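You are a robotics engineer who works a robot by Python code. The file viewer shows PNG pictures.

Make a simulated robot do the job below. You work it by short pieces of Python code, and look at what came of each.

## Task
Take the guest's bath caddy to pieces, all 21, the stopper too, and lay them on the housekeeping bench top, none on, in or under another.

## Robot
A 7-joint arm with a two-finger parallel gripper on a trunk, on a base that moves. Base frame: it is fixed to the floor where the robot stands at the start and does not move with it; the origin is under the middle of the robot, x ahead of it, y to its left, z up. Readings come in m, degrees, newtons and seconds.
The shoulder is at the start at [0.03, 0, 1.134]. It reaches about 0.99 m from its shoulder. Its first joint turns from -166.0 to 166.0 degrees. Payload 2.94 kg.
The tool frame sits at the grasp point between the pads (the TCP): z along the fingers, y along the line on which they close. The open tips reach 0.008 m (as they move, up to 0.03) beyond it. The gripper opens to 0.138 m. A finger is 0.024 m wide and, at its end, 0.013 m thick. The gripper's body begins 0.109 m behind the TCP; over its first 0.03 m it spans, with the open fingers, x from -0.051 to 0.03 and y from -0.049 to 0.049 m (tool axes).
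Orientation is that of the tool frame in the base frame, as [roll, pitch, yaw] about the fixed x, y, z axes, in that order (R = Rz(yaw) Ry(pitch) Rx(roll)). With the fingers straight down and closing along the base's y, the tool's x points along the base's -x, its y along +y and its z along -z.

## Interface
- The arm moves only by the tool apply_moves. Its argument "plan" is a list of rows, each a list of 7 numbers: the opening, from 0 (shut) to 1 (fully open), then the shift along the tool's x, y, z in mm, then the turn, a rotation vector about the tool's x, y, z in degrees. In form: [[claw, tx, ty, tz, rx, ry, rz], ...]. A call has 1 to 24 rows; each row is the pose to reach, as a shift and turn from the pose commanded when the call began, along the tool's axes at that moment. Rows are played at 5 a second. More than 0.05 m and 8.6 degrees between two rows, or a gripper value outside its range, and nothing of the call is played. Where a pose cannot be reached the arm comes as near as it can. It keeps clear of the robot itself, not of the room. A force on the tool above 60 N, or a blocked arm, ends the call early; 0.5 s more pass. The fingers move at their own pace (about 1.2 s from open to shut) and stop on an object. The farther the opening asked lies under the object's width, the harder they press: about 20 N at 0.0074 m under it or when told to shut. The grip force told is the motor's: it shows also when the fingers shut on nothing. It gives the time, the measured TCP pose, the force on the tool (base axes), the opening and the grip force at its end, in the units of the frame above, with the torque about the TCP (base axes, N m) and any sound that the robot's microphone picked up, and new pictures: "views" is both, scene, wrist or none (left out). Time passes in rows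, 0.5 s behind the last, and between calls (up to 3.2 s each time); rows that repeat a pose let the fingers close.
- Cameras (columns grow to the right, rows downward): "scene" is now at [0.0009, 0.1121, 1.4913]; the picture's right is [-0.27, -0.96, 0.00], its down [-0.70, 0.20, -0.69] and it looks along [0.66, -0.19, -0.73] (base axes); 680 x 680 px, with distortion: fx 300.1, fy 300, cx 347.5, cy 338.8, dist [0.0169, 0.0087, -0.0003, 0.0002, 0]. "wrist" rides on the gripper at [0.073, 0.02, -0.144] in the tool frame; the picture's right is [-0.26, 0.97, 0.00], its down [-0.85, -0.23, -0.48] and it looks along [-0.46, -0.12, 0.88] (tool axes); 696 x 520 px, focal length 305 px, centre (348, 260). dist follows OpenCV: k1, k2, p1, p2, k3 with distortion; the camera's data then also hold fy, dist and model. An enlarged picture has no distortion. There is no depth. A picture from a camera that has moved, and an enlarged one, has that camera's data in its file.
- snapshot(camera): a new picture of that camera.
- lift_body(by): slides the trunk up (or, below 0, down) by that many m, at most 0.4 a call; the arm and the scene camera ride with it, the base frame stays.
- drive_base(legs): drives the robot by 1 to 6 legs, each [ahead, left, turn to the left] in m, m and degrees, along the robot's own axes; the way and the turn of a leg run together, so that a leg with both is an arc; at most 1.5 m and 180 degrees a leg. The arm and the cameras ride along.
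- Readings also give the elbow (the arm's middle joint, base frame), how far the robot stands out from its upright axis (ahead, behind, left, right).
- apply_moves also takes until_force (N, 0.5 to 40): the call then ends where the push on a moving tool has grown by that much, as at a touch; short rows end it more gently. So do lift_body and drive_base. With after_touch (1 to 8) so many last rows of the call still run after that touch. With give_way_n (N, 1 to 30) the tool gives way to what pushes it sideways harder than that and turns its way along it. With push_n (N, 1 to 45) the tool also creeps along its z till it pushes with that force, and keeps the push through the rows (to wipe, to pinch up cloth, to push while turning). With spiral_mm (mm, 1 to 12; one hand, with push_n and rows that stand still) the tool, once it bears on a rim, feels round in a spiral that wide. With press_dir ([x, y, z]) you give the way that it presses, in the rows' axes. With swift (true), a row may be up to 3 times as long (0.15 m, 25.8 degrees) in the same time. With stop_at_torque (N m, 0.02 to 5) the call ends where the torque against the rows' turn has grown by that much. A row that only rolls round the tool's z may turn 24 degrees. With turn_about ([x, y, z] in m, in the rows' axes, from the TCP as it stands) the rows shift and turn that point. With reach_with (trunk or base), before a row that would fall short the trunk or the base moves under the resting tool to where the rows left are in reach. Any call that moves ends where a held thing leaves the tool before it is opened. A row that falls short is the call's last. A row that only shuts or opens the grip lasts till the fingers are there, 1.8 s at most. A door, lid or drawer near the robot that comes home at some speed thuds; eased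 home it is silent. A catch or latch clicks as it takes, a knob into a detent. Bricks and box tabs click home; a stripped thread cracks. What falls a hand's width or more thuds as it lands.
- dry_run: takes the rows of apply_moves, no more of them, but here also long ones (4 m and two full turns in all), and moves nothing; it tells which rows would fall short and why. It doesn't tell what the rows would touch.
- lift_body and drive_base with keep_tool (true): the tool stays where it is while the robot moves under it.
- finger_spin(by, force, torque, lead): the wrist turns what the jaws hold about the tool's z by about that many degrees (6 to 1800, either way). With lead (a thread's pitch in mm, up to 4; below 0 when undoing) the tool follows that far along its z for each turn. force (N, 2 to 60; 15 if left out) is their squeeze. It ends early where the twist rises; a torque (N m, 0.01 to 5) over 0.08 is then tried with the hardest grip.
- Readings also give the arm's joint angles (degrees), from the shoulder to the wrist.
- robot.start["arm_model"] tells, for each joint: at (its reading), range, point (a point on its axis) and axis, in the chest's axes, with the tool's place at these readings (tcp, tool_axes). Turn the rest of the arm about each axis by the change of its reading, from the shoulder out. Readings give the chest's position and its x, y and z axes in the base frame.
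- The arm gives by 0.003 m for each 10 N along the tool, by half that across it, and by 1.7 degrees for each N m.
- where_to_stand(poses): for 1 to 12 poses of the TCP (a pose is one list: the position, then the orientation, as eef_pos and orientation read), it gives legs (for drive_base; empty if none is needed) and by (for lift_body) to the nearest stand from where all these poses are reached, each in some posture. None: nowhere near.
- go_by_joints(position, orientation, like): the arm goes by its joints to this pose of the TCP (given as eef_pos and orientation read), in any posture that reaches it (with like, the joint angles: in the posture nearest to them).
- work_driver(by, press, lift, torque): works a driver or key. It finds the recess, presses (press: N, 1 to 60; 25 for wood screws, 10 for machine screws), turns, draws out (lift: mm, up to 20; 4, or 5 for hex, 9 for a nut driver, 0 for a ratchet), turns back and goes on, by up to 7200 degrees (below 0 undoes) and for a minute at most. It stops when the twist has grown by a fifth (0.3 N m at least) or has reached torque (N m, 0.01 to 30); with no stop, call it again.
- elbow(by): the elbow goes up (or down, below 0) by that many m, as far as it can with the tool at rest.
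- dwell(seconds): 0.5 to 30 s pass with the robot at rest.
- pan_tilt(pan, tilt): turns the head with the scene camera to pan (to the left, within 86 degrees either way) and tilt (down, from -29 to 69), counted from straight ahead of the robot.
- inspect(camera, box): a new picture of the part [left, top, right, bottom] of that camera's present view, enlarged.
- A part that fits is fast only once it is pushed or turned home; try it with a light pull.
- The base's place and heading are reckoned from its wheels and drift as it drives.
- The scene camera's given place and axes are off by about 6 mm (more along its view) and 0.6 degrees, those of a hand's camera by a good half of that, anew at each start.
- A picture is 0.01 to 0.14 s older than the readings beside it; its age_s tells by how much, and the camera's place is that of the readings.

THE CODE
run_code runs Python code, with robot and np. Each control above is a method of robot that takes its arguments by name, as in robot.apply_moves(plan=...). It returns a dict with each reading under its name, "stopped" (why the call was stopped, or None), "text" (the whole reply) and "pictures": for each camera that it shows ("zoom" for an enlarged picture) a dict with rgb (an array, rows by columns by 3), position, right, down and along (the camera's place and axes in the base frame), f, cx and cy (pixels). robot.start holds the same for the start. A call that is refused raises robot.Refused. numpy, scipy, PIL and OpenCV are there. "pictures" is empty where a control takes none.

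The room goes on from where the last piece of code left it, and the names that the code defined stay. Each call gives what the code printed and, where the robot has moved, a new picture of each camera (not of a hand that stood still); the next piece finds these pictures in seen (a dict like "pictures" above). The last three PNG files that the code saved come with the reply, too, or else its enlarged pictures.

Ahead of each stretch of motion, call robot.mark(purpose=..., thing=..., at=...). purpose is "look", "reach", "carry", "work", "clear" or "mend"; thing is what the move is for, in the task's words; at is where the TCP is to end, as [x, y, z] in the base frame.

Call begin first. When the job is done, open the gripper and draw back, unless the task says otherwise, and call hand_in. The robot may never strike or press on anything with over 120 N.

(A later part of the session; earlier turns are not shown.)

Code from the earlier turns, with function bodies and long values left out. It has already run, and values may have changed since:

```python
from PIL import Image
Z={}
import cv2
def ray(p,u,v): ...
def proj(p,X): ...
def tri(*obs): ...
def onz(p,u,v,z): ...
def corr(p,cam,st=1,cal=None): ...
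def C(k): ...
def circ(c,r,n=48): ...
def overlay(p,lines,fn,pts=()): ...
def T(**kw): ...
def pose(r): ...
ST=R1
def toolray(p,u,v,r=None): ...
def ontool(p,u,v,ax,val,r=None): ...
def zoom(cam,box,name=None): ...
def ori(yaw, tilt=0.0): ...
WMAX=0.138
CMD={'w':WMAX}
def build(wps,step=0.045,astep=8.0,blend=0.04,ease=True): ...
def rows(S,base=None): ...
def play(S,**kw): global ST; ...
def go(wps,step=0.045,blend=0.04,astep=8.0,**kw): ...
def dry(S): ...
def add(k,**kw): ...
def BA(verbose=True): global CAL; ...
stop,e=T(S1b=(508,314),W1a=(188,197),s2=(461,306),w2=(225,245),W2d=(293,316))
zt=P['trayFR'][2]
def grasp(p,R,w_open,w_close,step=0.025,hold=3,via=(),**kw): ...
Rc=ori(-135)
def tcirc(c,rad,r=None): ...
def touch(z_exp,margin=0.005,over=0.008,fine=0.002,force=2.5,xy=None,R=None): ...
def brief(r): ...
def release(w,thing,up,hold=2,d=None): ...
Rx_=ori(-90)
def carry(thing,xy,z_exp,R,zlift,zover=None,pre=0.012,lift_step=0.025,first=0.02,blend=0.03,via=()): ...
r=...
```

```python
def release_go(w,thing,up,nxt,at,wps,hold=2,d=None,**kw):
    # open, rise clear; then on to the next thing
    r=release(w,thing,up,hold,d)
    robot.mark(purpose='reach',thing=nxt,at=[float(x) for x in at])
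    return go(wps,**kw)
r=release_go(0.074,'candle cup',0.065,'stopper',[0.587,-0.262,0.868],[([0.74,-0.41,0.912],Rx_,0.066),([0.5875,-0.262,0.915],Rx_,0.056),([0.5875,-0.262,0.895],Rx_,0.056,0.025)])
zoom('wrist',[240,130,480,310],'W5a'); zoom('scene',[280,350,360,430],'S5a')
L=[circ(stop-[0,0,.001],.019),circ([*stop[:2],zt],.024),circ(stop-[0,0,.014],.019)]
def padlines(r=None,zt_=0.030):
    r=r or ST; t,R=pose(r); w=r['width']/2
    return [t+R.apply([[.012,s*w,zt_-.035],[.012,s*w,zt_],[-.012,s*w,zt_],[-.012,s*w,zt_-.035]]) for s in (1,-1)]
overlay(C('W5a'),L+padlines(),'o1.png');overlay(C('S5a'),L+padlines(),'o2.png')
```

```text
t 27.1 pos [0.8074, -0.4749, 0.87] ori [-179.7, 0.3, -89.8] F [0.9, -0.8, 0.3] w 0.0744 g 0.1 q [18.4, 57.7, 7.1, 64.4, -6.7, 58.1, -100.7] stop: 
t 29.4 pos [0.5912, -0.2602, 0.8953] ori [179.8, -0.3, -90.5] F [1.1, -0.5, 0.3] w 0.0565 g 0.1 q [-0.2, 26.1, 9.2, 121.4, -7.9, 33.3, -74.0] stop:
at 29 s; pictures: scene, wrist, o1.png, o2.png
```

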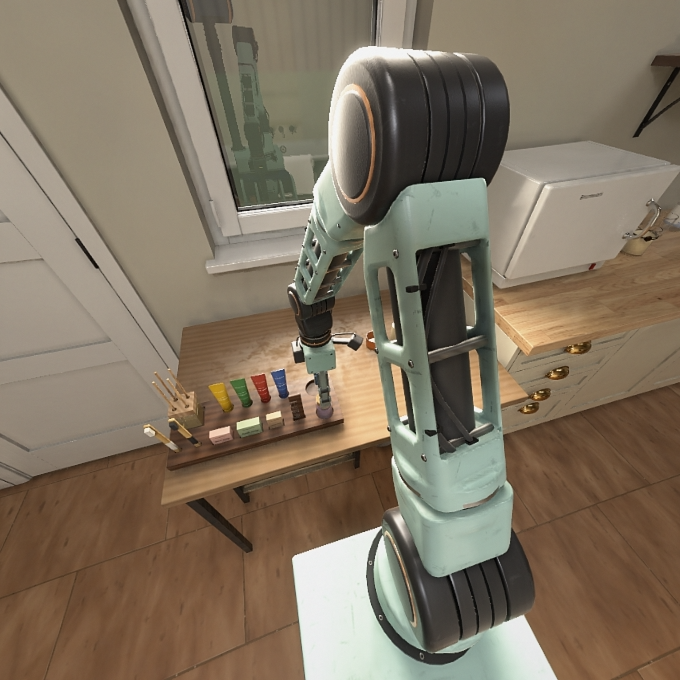

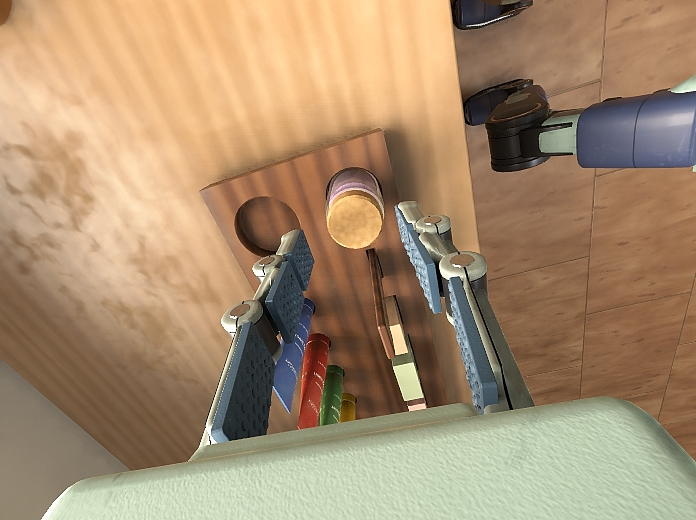

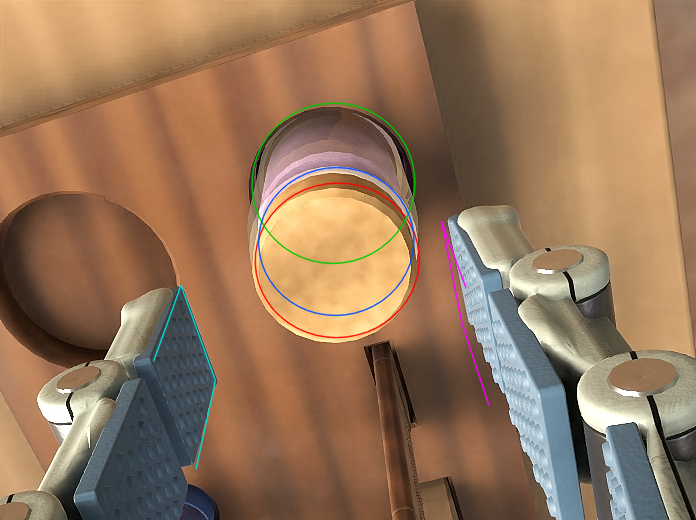

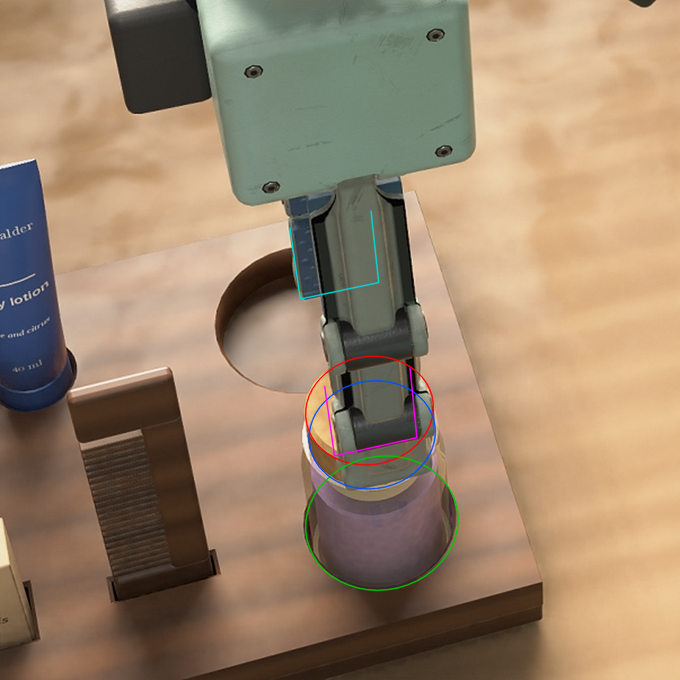

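```python
r=grasp([0.5878,-0.2612,0.868],Rx_,0.056,0.030,step=0.02)
p,R=pose(ST)
robot.mark(purpose='work',thing='stopper',at=[float(x) for x in p+[0,0,0.012]])
r=go([(p+[0,0,0.012],R,0.030,0.005)])
zoom('wrist',[240,130,480,310],'W6a'); zoom('scene',[295,370,355,430],'S6a')
```

```text
t 31.3 pos [0.587, -0.2622, 0.8687] ori [180.0, 0.2, -90.0] F [0.51, -0.1, 0.32] w 0.0382 g 19.3 q [0.1, 29.4, 8.9, 122.5, -8.6, 28.7, -74.3] stop: 
t 32.4 pos [0.5867, -0.2622, 0.8824] ori [180.0, 0.2, -90.1] F [0.0, -0.1, -2.0] w 0.0382 g 19.7 q [0.6, 27.6, 9.5, 122.5, -8.2, 30.4, -74.7] stop:
at 32 s; pictures: scene, wrist, 055_zoom.png, 056_zoom.png
```

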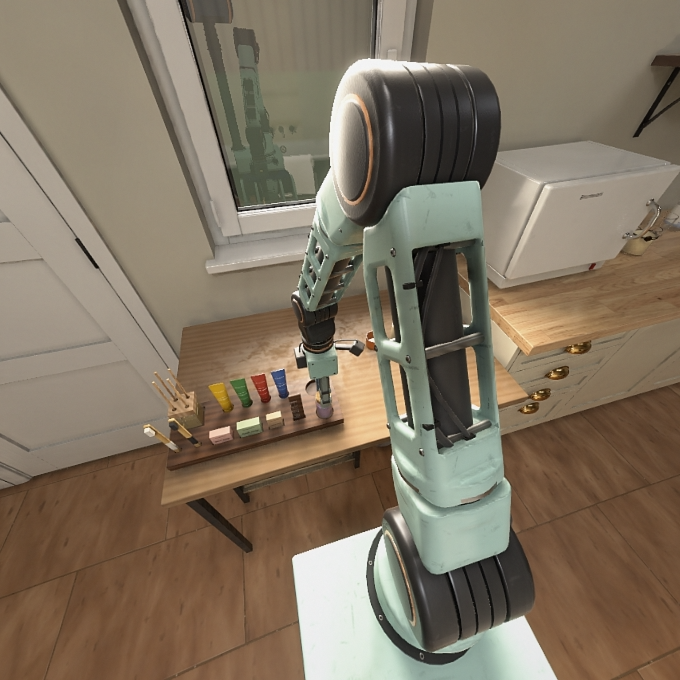

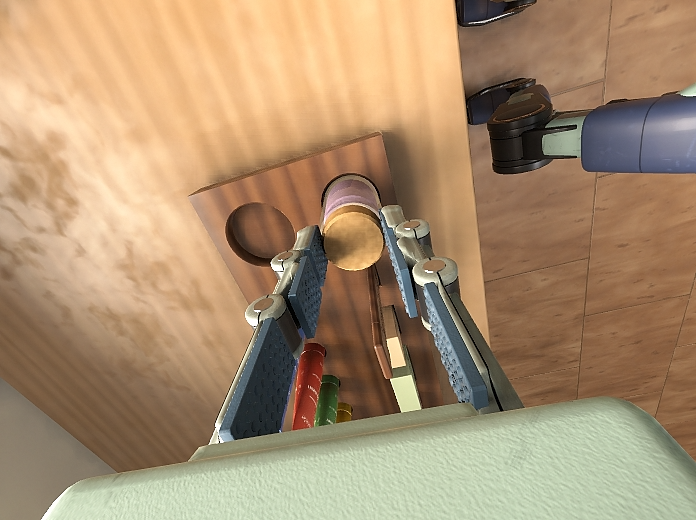

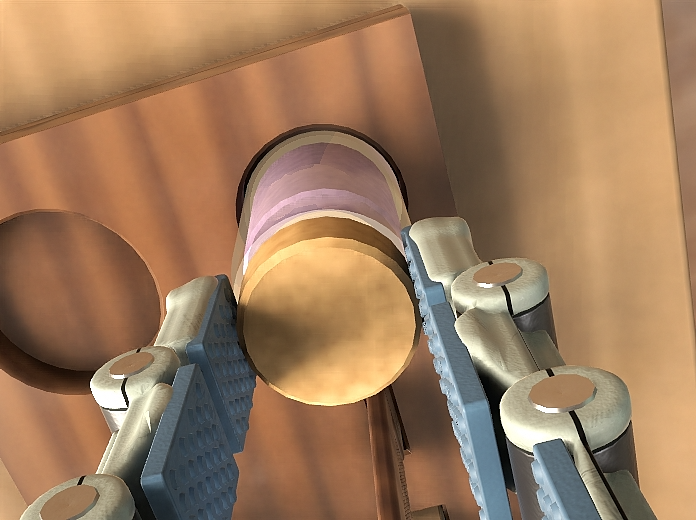

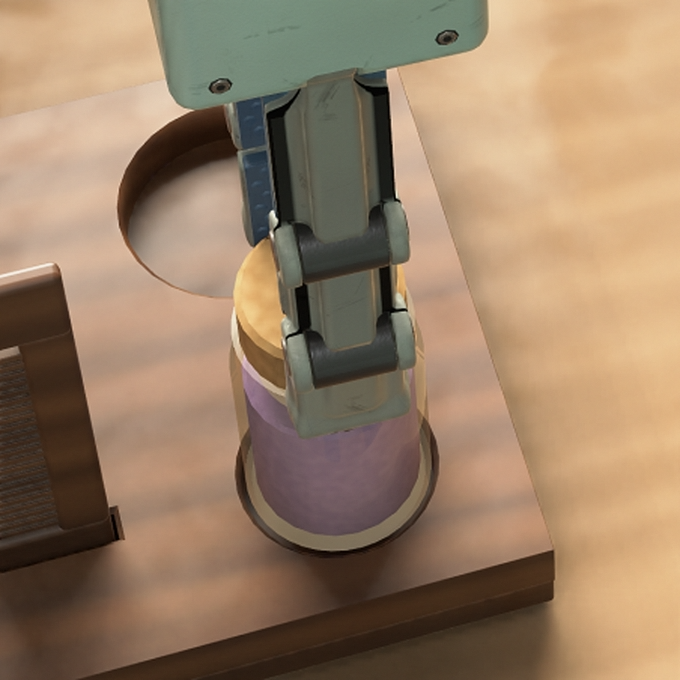

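```python
r=robot.dwell(seconds=1.5);ST=r;print(r['text'])
zoom('wrist',[290,160,420,280],'W7a'); zoom('scene',[295,370,355,430],'S7a')
```

```text
time_s: 33.9
eef_pos: [0.5868, -0.2621, 0.8823]
orientation: [180.0, 0.1, -90.0]
ft_force: [0.5, -0.8, -1.1]
mean force: [0.0, -0.11, -1.7]
wrist_torque: [0.01, 0.0, 0.02]
width: 0.0382
gripper_force: 19.0
joint angles: [0.6, 27.7, 9.5, 122.4, -8.2, 30.4, -74.7]
elbow: [0.3864, -0.3143, 1.4368]
trunk travel left (down, up): [-0.354, 0.099]
robot x, y, heading: [0.1617, -0.3225, 0.7]
stands out: [0.477, 0.283, 0.283, 0.283]
chest position: [0.1593, -0.3205, 1.1347]
chest axes: [[1.0, 0.008, -0.0001], [-0.008, 1.0, 0.0], [0.0001, 0.0, 1.0]]
head pan, tilt: [-15.9, 46.5]
at 34 s; pictures: scene, wrist, 059_zoom.png, 060_zoom.png
```

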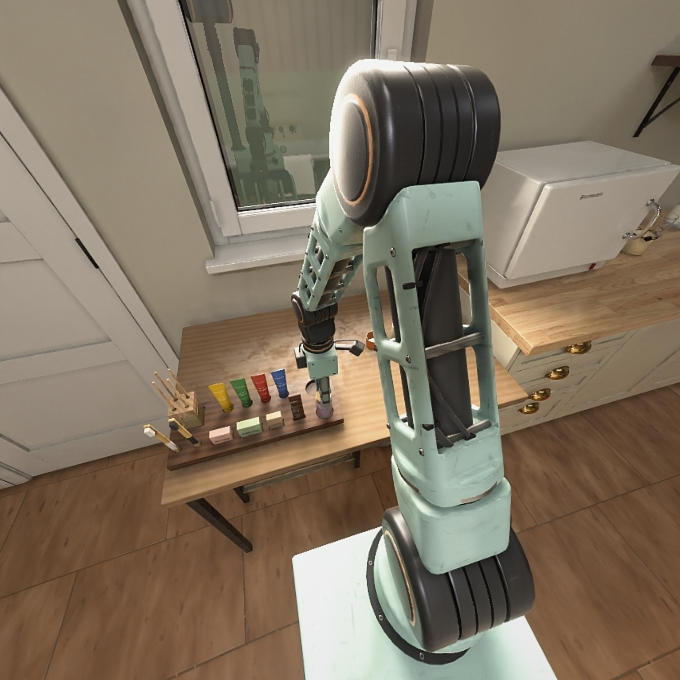

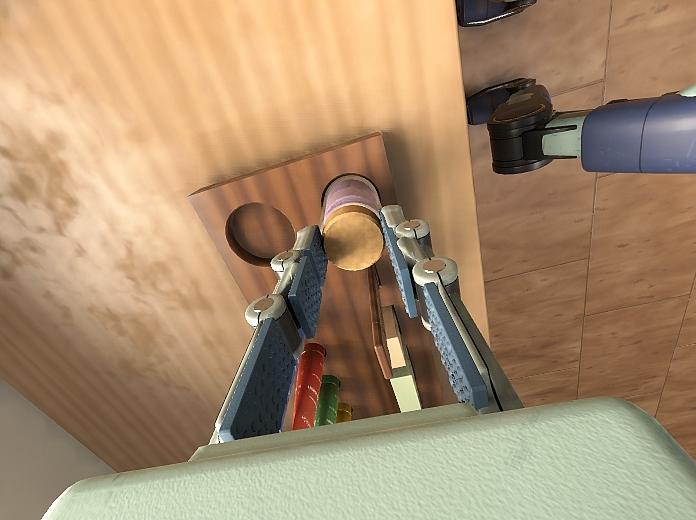

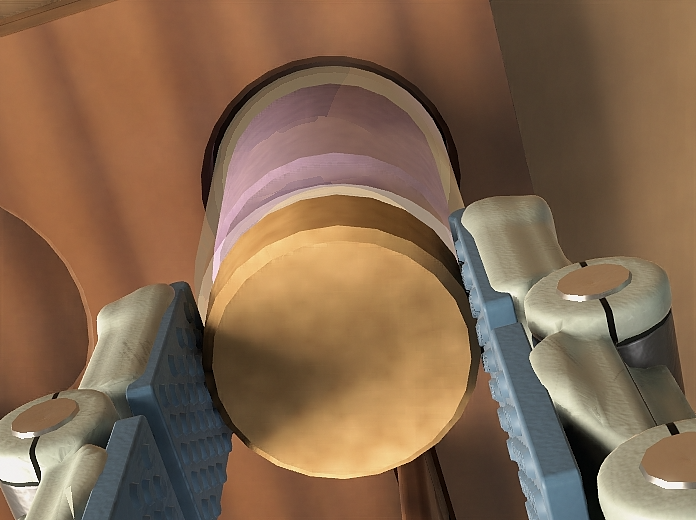

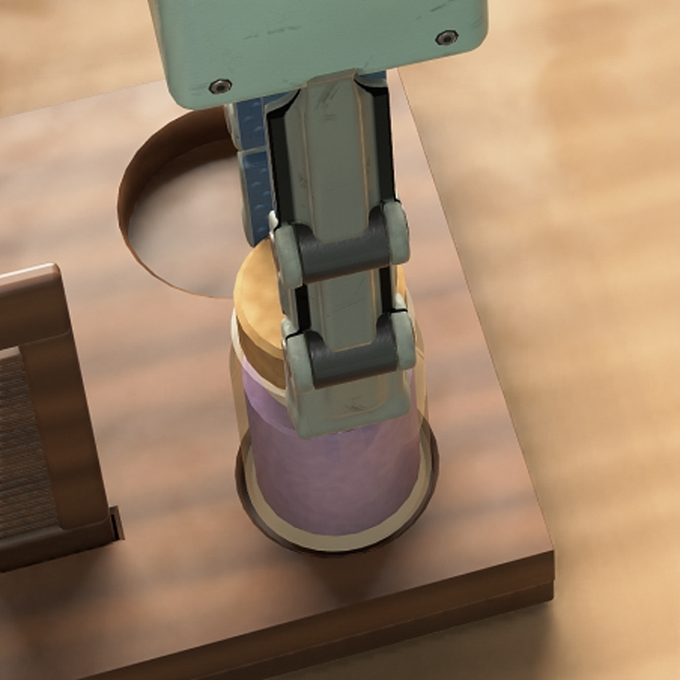

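```python
def line(d,n,R=None,w=None):
    p,R0=pose(ST); w=CMD['w'] if w is None else w
    return [(p+np.array(d)*(i+1)/n,R or R0,w) for i in range(n)]
robot.mark(purpose='work',thing='stopper',at=[0.593,-0.2615,0.870])
r=go([([0.5875,-0.2615,0.8705],Rx_,0.030,0.006)])
r=play(line([0.009,0,0],9),until_force=4.0); print(r['wrist_torque'])
zoom('wrist',[240,130,480,310],'W8a'); zoom('scene',[295,370,355,430],'S8a')
```

```text
t 35.2 pos [0.5875, -0.2627, 0.8692] ori [180.0, 0.2, -90.0] F [-0.3, 0.1, -1.3] w 0.0382 g 19.6 q [0.1, 29.3, 9.1, 122.4, -8.7, 28.8, -74.1] stop: 
t 37.0 pos [0.5902, -0.2613, 0.8691] ori [179.6, 0.0, -89.9] F [-0.7, -0.1, -2.0] w 0.0382 g 18.8 q [0.0, 29.8, 9.0, 121.6, -8.8, 29.6, -74.1] stop: stopped in row 7: the force on the tool changed by as much as was asked; the commanded pose now lies on the ro
[0.02, 0.12, 0.05]
at 37 s; pictures: scene, wrist, 064_zoom.png, 065_zoom.png
```

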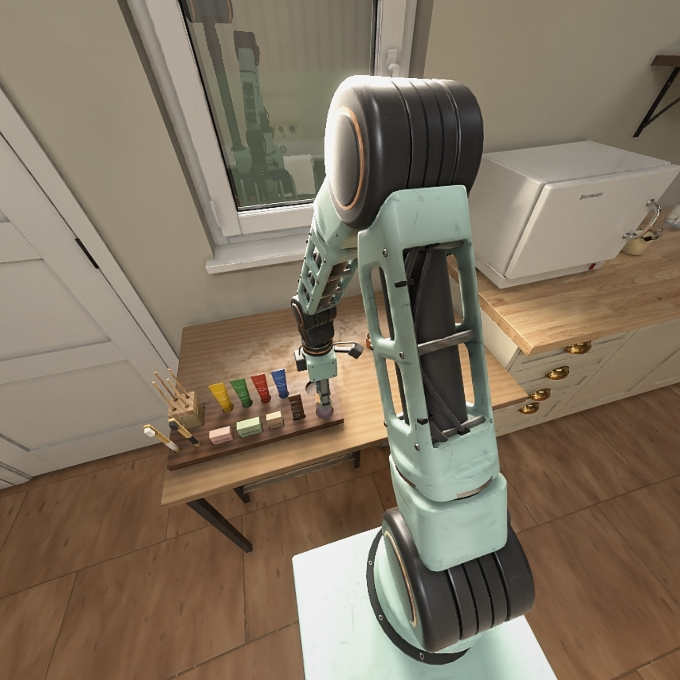

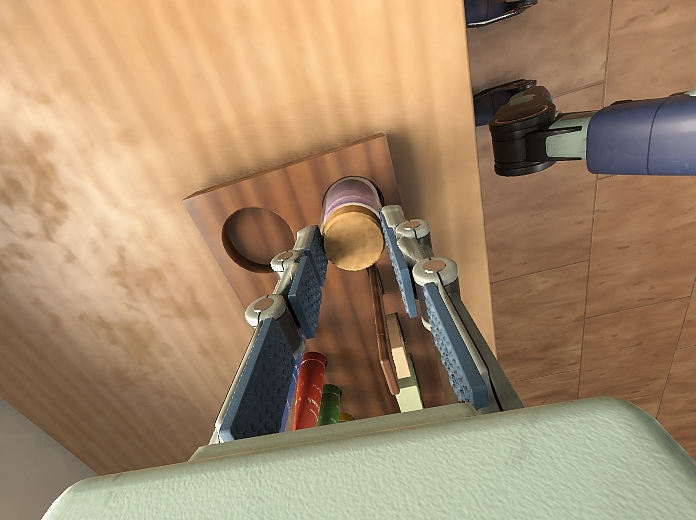

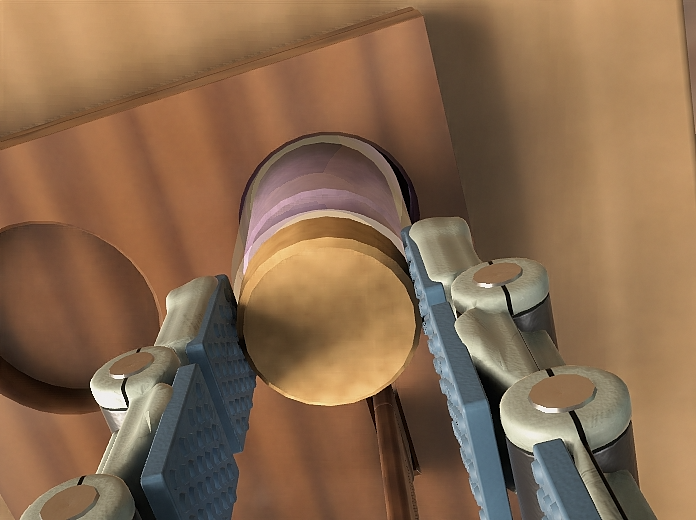

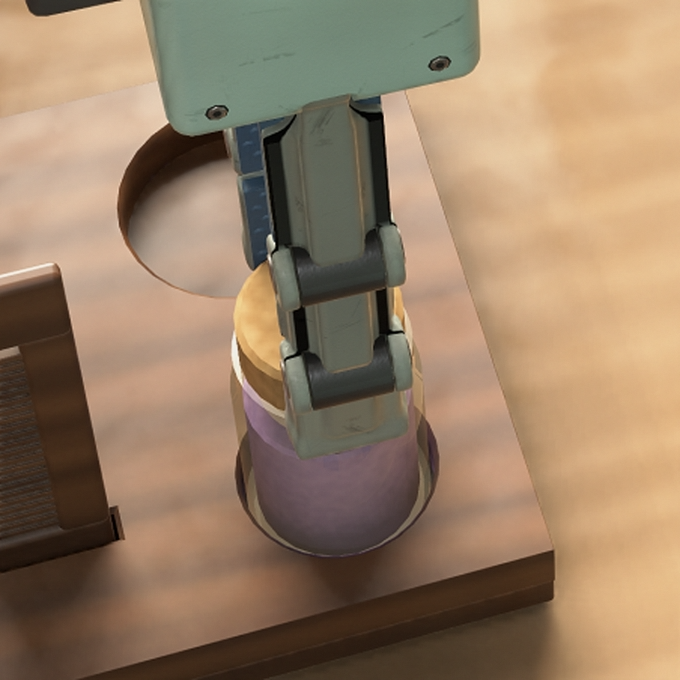

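```python
p,R=pose(ST)
S=[(p+[x,0,z],R,0.030) for x,z in [(.0015,0),(.003,0),(.003,.0015),(.003,.003),(.003,.0045),(.003,.0045),(.003,.0045)]]
r=play(S,until_force=14); print(r['wrist_torque'],r['ft_force'])
zoom('wrist',[240,130,480,310],'W9a'); zoom('scene',[295,370,355,430],'S9a')
```

```text
t 38.5 pos [0.5912, -0.2618, 0.8721] ori [179.3, 0.4, -90.0] F [-4.0, -0.61, -2.85] w 0.0382 g 19.2 q [0.6, 29.7, 9.4, 120.9, -8.4, 30.6, -74.7] stop: 
[-0.06, 0.35, 0.03] [-3.7, -0.6, -3.3]
at 39 s; pictures: scene, wrist, 068_zoom.png, 069_zoom.png
```

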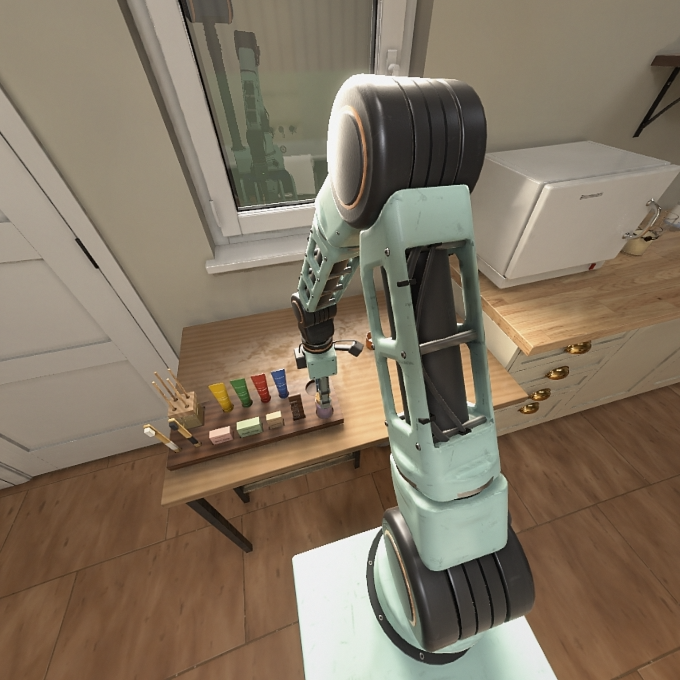

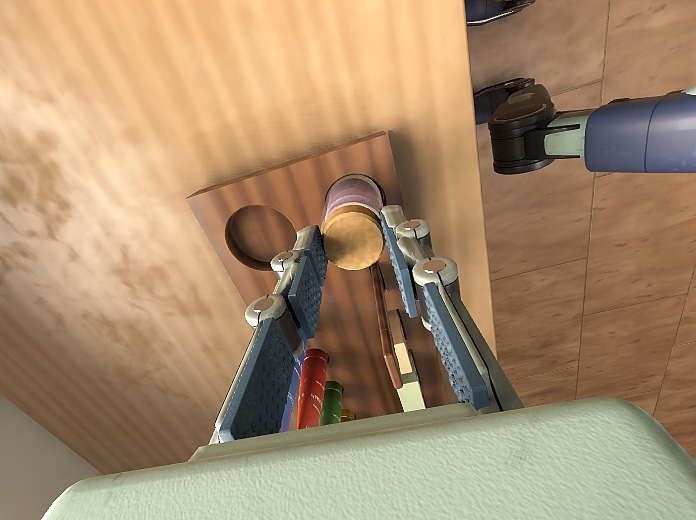

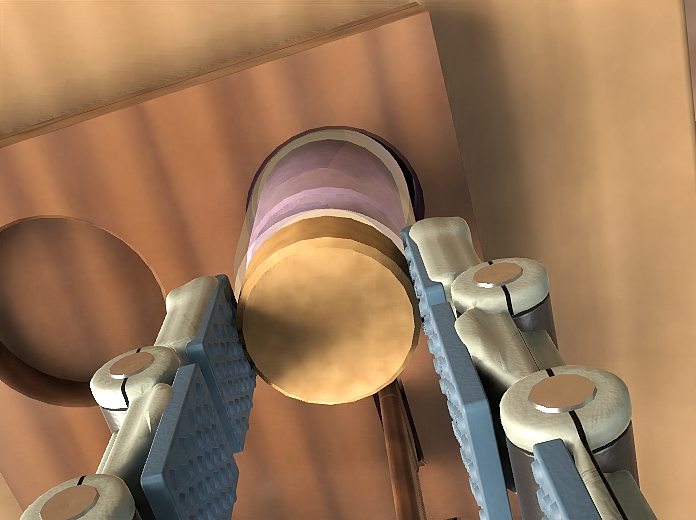

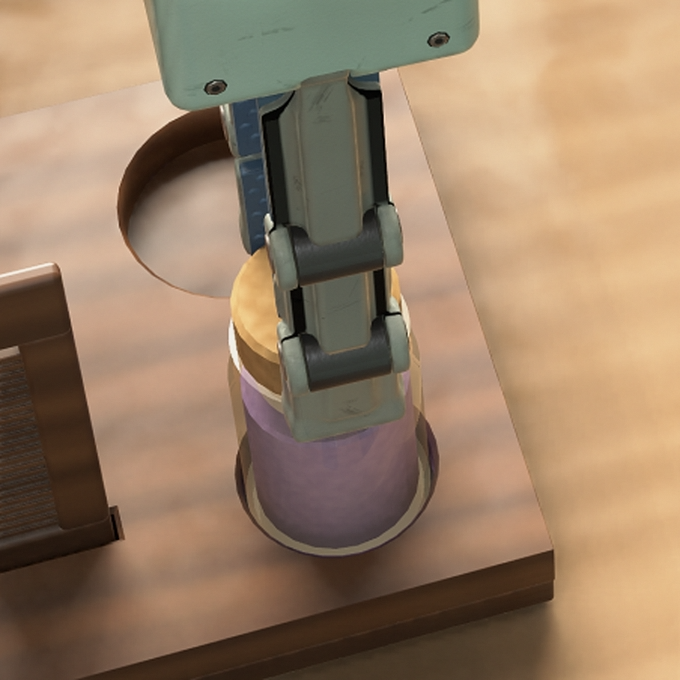

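```python
zoom('wrist',[310,165,400,235],'W9b')
r=robot.apply_moves(plan=[[0.030/WMAX,0,3,1.5,0,0,0],[0.030/WMAX,0,6,4.5,0,0,0]]);ST=r;brief(r)
zoom('wrist',[310,165,400,235],'W10a')
r=robot.apply_moves(plan=[[0.030/WMAX,0,0,0,0,0,-a] for a in (0,5,10,15,20,25,30,35,40)],push_n=15);ST=r;brief(r);print(r['wrist_torque'])
zoom('wrist',[310,165,400,235],'W10b'); zoom('scene',[295,370,355,430],'S10a')
```

```text
t 39.3 pos [0.5874, -0.2612, 0.8715] ori [-179.7, 0.3, -90.1] F [0.9, -0.7, 1.3] w 0.0382 g 19.5 q [0.3, 29.2, 9.2, 122.6, -8.7, 28.5, -74.2] stop: 
   > heard: pop
t 41.6 pos [0.5863, -0.2613, 0.8683] ori [-179.7, 0.2, -49.7] F [-0.5, 0.4, 12.9] w 0.0382 g 19.7 q [9.2, 30.8, 19.7, 122.3, -19.8, 29.7, -104.6] stop: 
   > heard: snap
[-0.02, 0.01, -0.09]
at 42 s; pictures: scene, wrist, 073_zoom.png, 075_zoom.png, 076_zoom.png
```

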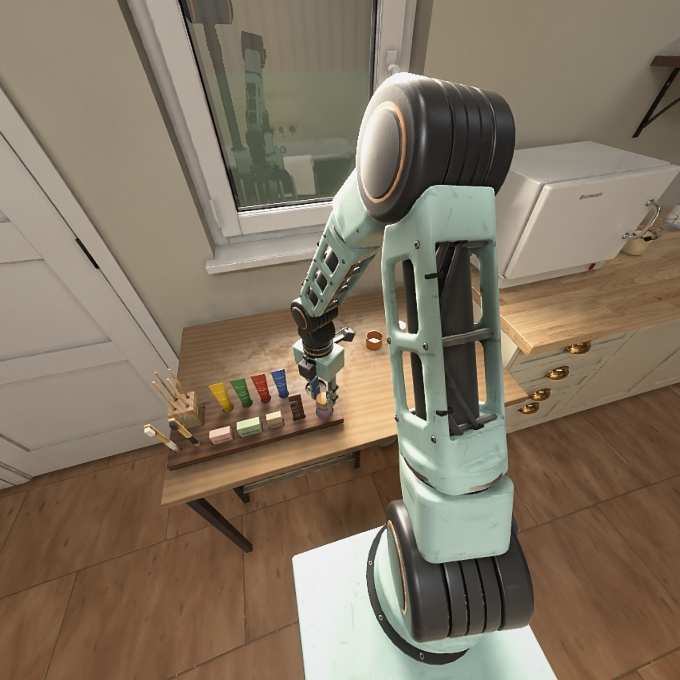

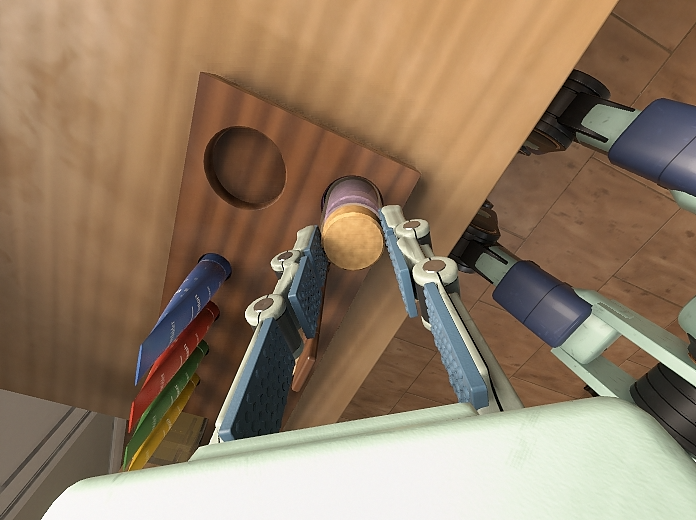

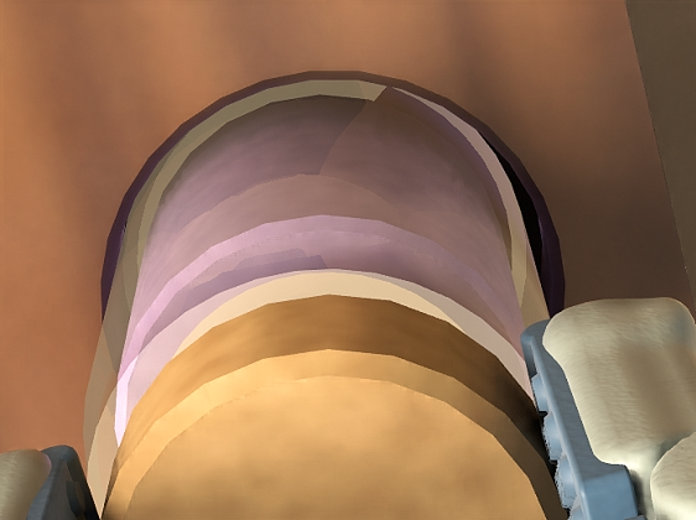

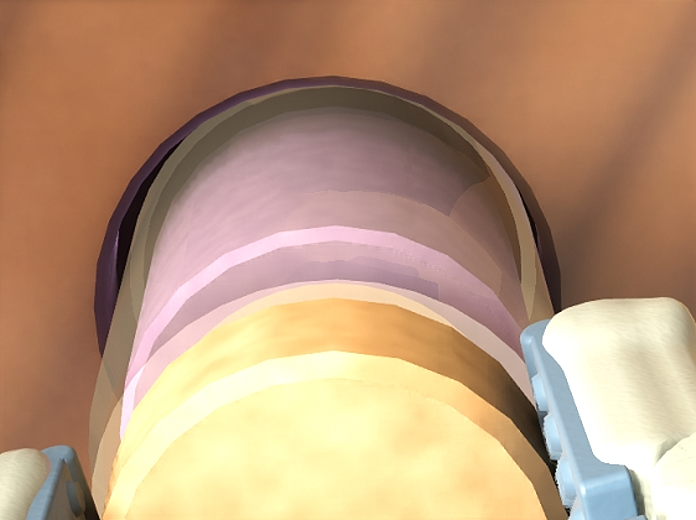

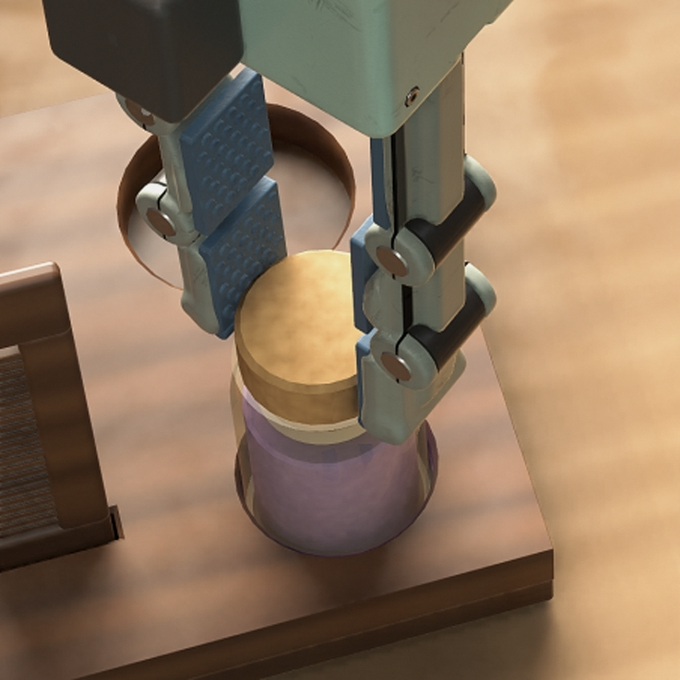

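```python
robot.mark(purpose='mend',thing='stopper',at=[0.590,-0.258,0.874])
g=0.030/WMAX
r=robot.apply_moves(plan=[[g,0,y,z,0,0,0] for y,z in [(-2,-4),(-5,-4.5),(-7.5,-5),(-7.5,-7),(-7.5,-9),(-7.5,-10.5),(-7.5,-10.5),(-7.5,-10.5)]]);ST=r;brief(r);print(r['wrist_torque'])
zoom('wrist',[310,165,400,235],'W11b'); zoom('scene',[295,370,355,430],'S11a')
```

```text
t 43.2 pos [0.59, -0.2591, 0.8713] ori [179.4, 0.3, -49.8] F [-2.33, -2.57, -2.86] w 0.0382 g 19.1 q [8.7, 30.8, 19.9, 121.1, -19.6, 31.8, -104.2] stop: 
[-0.2, 0.25, -0.01]
at 43 s; pictures: scene, wrist, 079_zoom.png, 080_zoom.png
```

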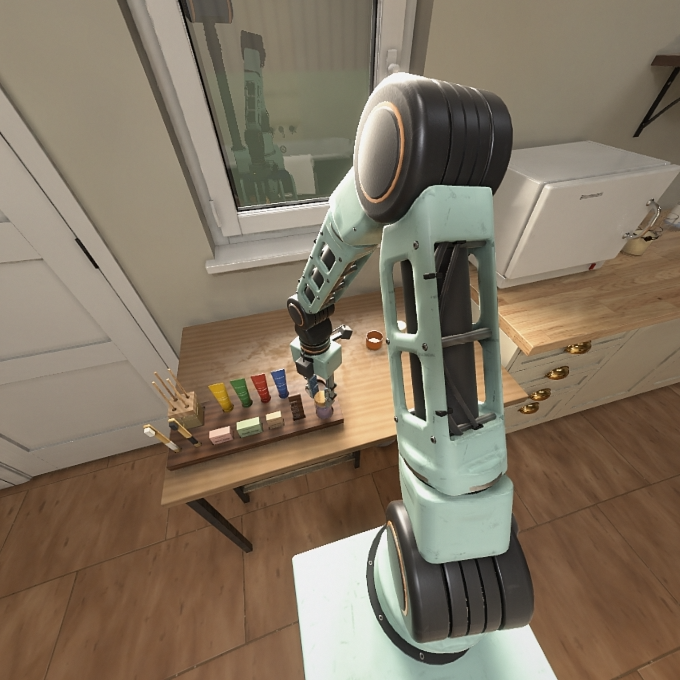

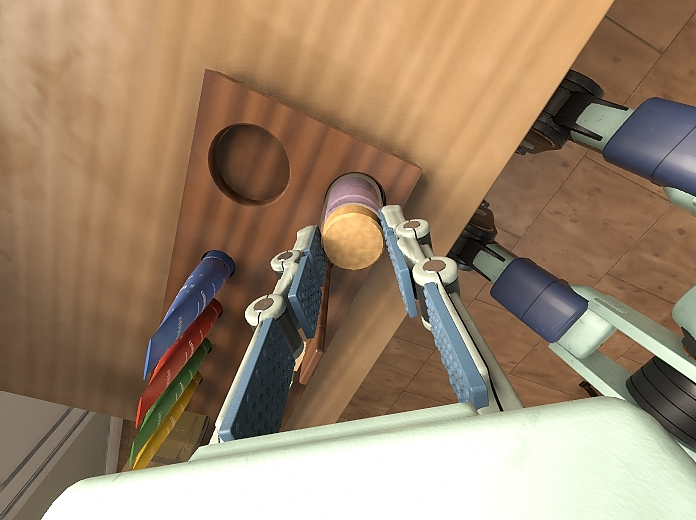

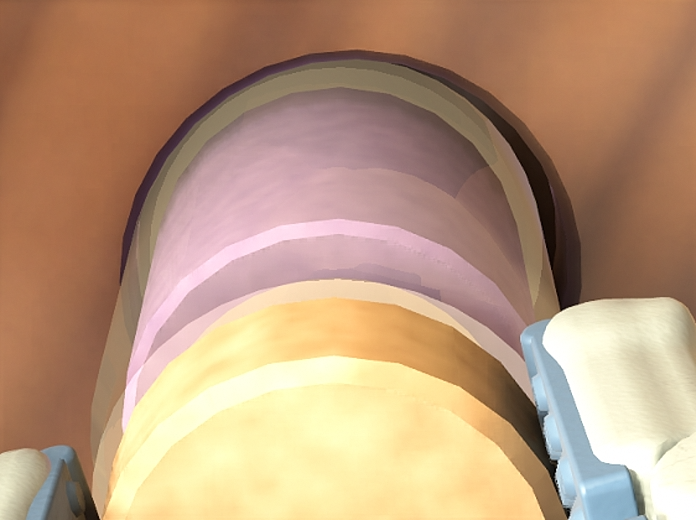

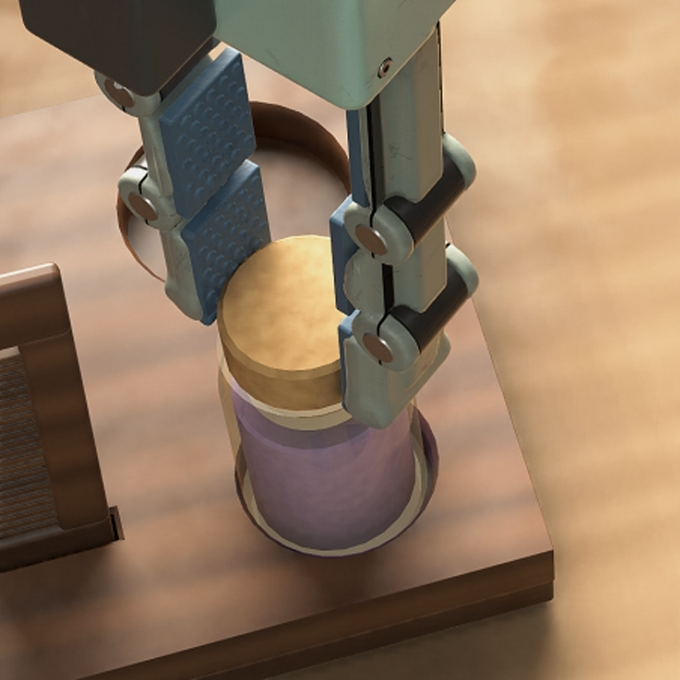

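```python
r=robot.apply_moves(plan=[[g,0,y,z,0,0,0] for y,z in [(-1.5,-.3),(-2.5,-1.5),(-2.5,-3),(-2.5,-4),(-2.5,-4),(-2.5,-4)]]);ST=r;brief(r);print(r['wrist_torque'])
zoom('wrist',[310,165,400,235],'W12b'); zoom('scene',[295,370,355,430],'S12a')
```

```text
t 44.5 pos [0.5914, -0.2569, 0.8756] ori [179.0, 0.4, -49.7] F [-3.31, -3.32, -3.26] w 0.0382 g 19.7 q [8.7, 30.6, 20.3, 120.4, -19.2, 33.0, -104.3] stop: 
[-0.33, 0.34, -0.04]
at 45 s; pictures: scene, wrist, 083_zoom.png, 084_zoom.png
```

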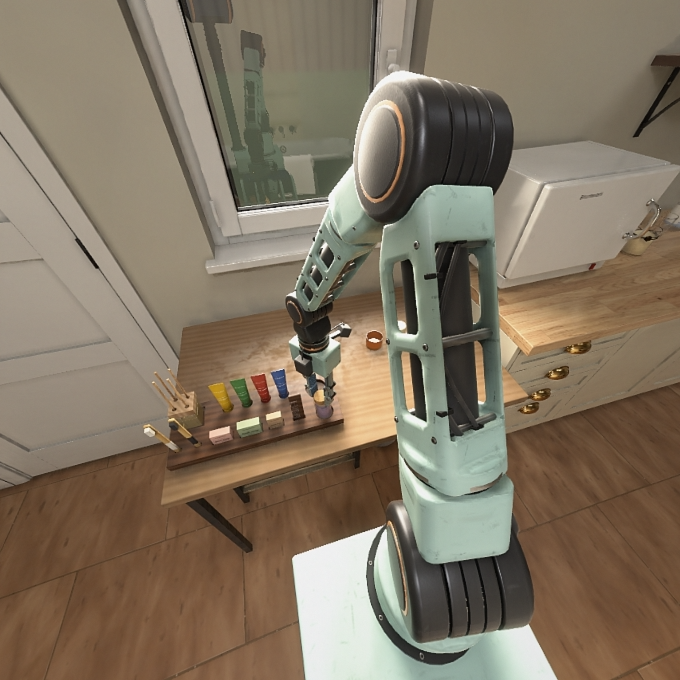

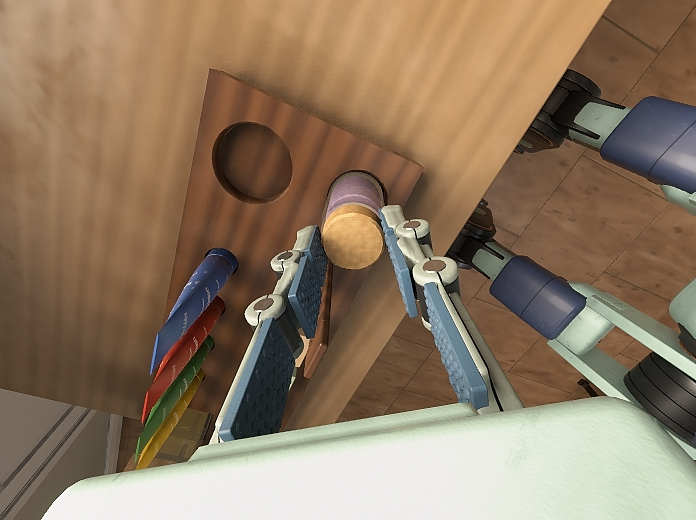

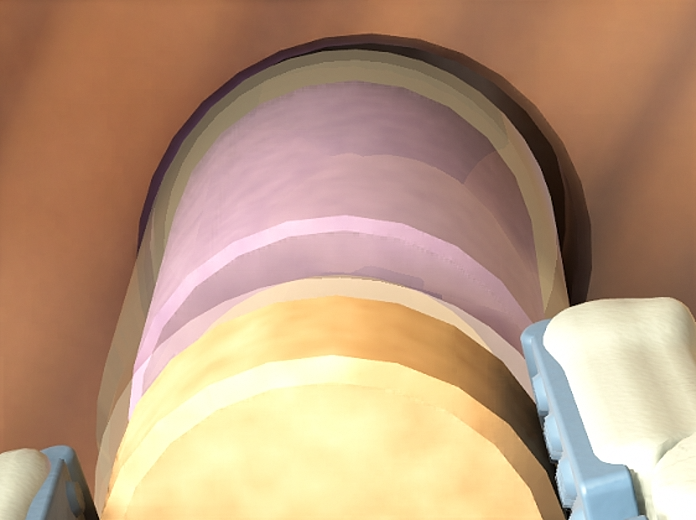

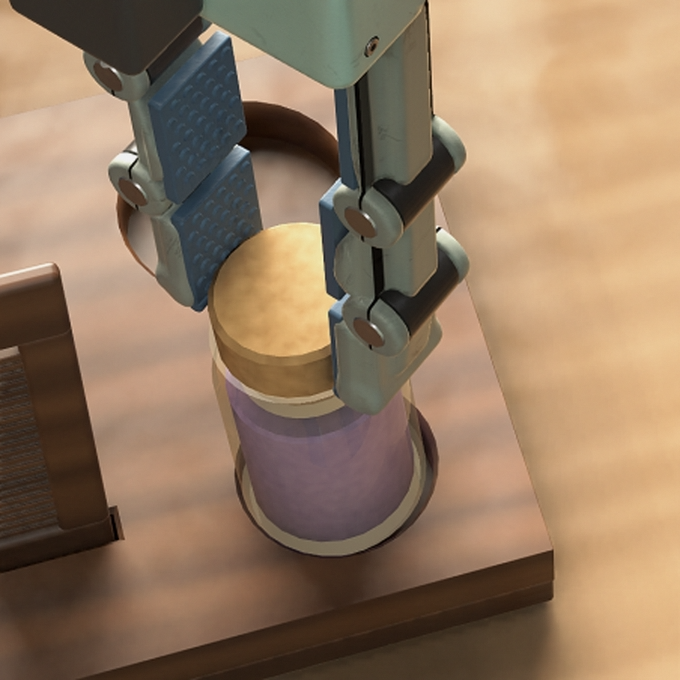

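```python
r=robot.apply_moves(plan=[[g,0,y,z,0,0,0] for y,z in [(3,1),(6.5,2),(9.5,3)]]);ST=r;brief(r);print(r['wrist_torque'])
zoom('wrist',[310,165,400,235],'W13b'); zoom('scene',[295,370,355,430],'S13a')
```

```text
t 45.5 pos [0.5882, -0.261, 0.8748] ori [-179.4, 0.4, -49.8] F [1.2, 1.0, -0.4] w 0.0382 g 19.8 q [10.1, 29.9, 20.6, 122.5, -19.2, 30.2, -105.3] stop: 
[0.15, -0.07, 0.0]
at 46 s; pictures: scene, wrist, 087_zoom.png, 088_zoom.png
```

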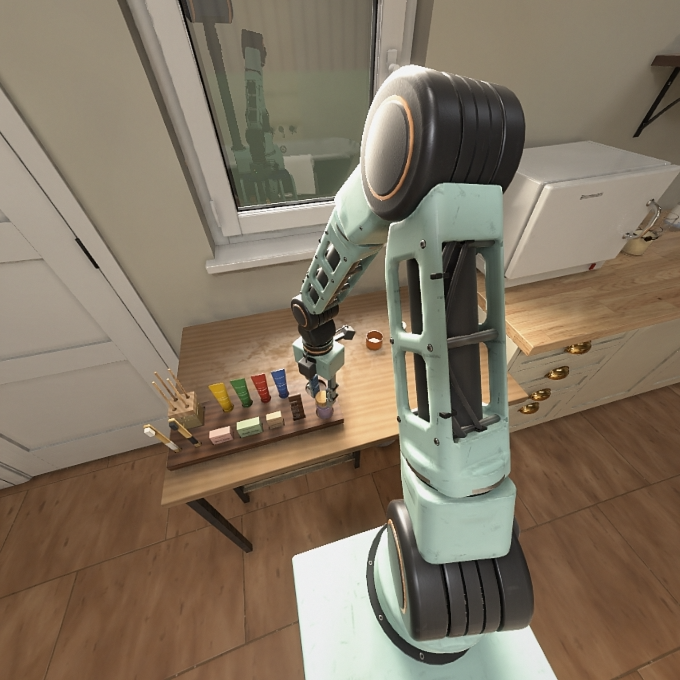

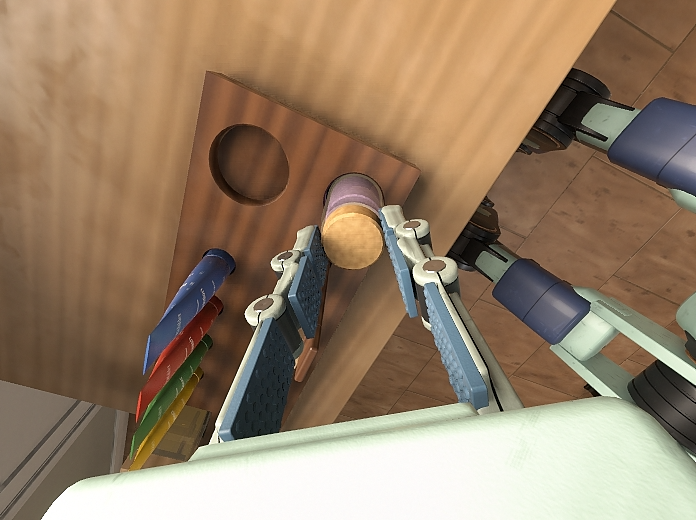

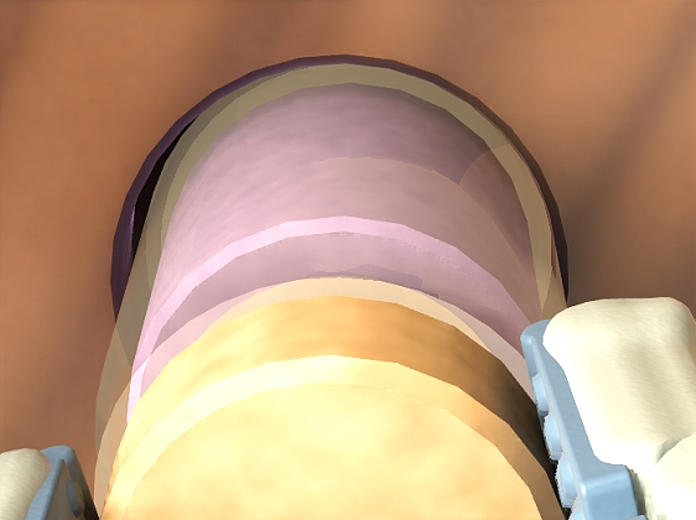

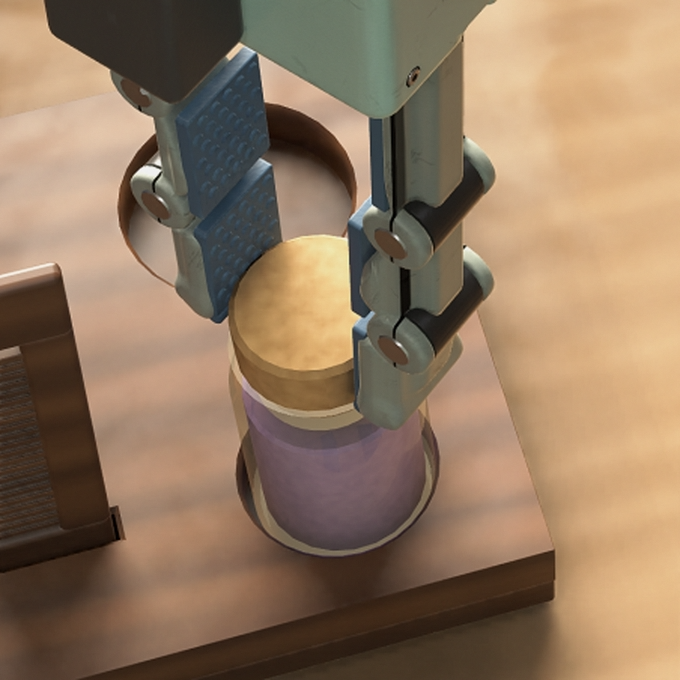

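```python
def crop(k,box=(325,170,385,222),s=6):
    p=Z[k]; sc=p['f']/304.7
    M=np.array([[sc/s,0,p['cx']+(box[0]-348)*sc],[0,sc/s,p['cy']+(box[1]-260)*sc]])
    im=cv2.warpAffine(np.ascontiguousarray(p['rgb']).astype(np.uint8),M,((box[2]-box[0])*s,(box[3]-box[1])*s),flags=cv2.INTER_CUBIC|cv2.WARP_INVERSE_MAP)
    cv2.putText(im,k,(5,20),0,0.6,(255,255,0),2)
    for y in (150,200): cv2.line(im,(0,y),(40,y),(0,255,0),1); cv2.line(im,(170,y),(180,y),(0,255,0),1)
    return im
ks=['W6a','W7a','W8a','W9b','W10a','W10b','W11b','W12b','W13b']
ims=[crop(k) for k in ks]
Image.fromarray(np.vstack([np.hstack(ims[i:i+3]) for i in (0,3,6)])).save('cmp.png')
```

```text
at 46 s; pictures: cmp.png
```

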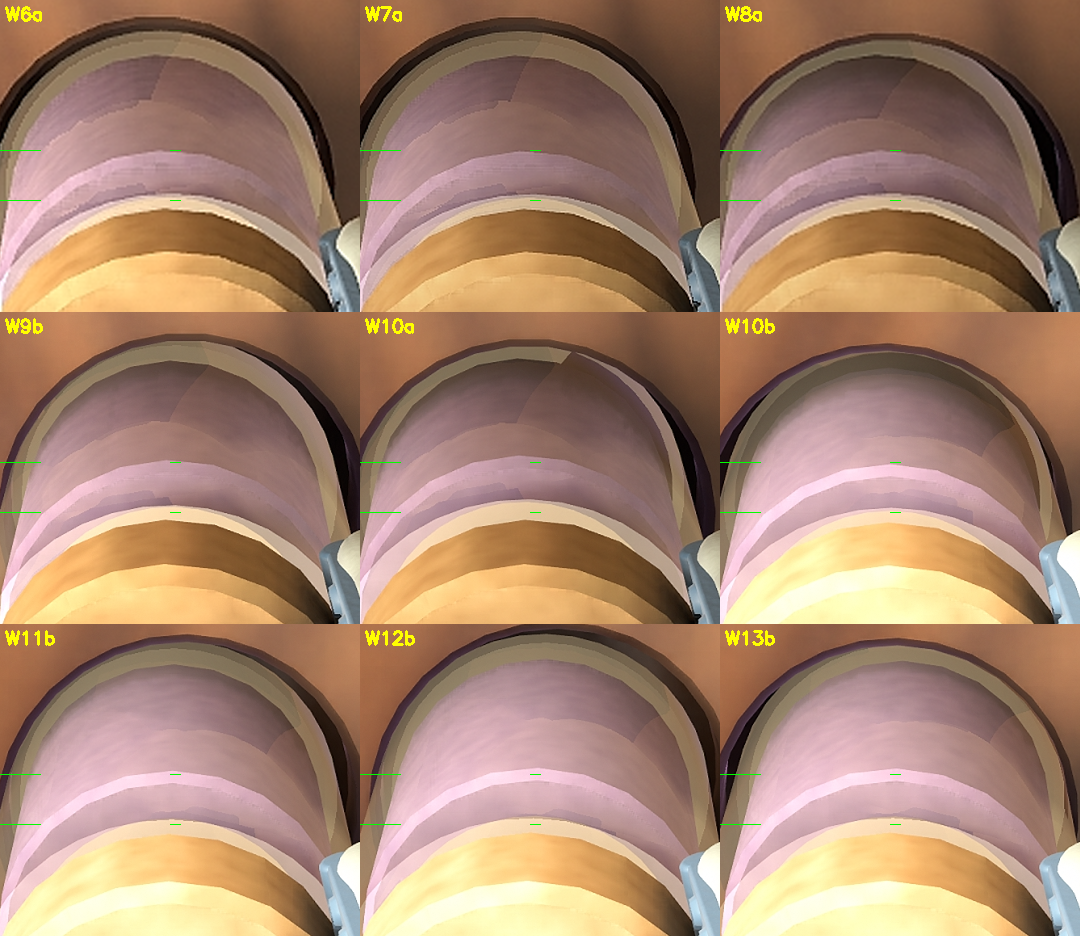

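```python
robot.mark(purpose='work',thing='stopper',at=[0.588,-0.261,0.875])
cur=0
for tgt in (3,-8,3,-8):
    d=tgt-cur; n=max(1,int(np.ceil(abs(d)/4)))
    r=robot.apply_moves(plan=[[g,0,d*(i+1)/n,0,0,0,0] for i in range(n)]);ST=r;brief(r);cur=tgt
    if 'pop' in r['text']: break
print(cur)
zoom('wrist',[310,165,400,235],'W14b'); zoom('scene',[295,370,355,430],'S14a')
```

```text
t 46.1 pos [0.5863, -0.2624, 0.8734] ori [-178.9, 0.2, -49.7] F [2.0, 2.2, -0.8] w 0.0382 g 20.0 q [10.6, 29.5, 20.7, 123.3, -19.1, 29.5, -105.6] stop: 
t 47.0 pos [0.5914, -0.2586, 0.8735] ori [179.1, 0.3, -49.8] F [-4.5, -4.5, -1.6] w 0.0382 g 19.6 q [8.9, 30.9, 20.2, 120.7, -19.5, 32.4, -104.3] stop: 
t 47.9 pos [0.587, -0.2629, 0.8742] ori [-179.1, 0.1, -49.6] F [2.3, 1.6, -1.3] w 0.0382 g 19.6 q [10.6, 29.6, 20.7, 123.0, -19.2, 29.8, -105.5] stop: 
t 48.9 pos [0.5908, -0.2592, 0.8737] ori [179.3, 0.2, -49.7] F [-3.5, -2.3, -1.7] w 0.0382 g 19.2 q [8.9, 30.8, 20.2, 120.8, -19.6, 32.3, -104.1] stop: 
-8
at 49 s; pictures: scene, wrist, 094_zoom.png, 095_zoom.png
```

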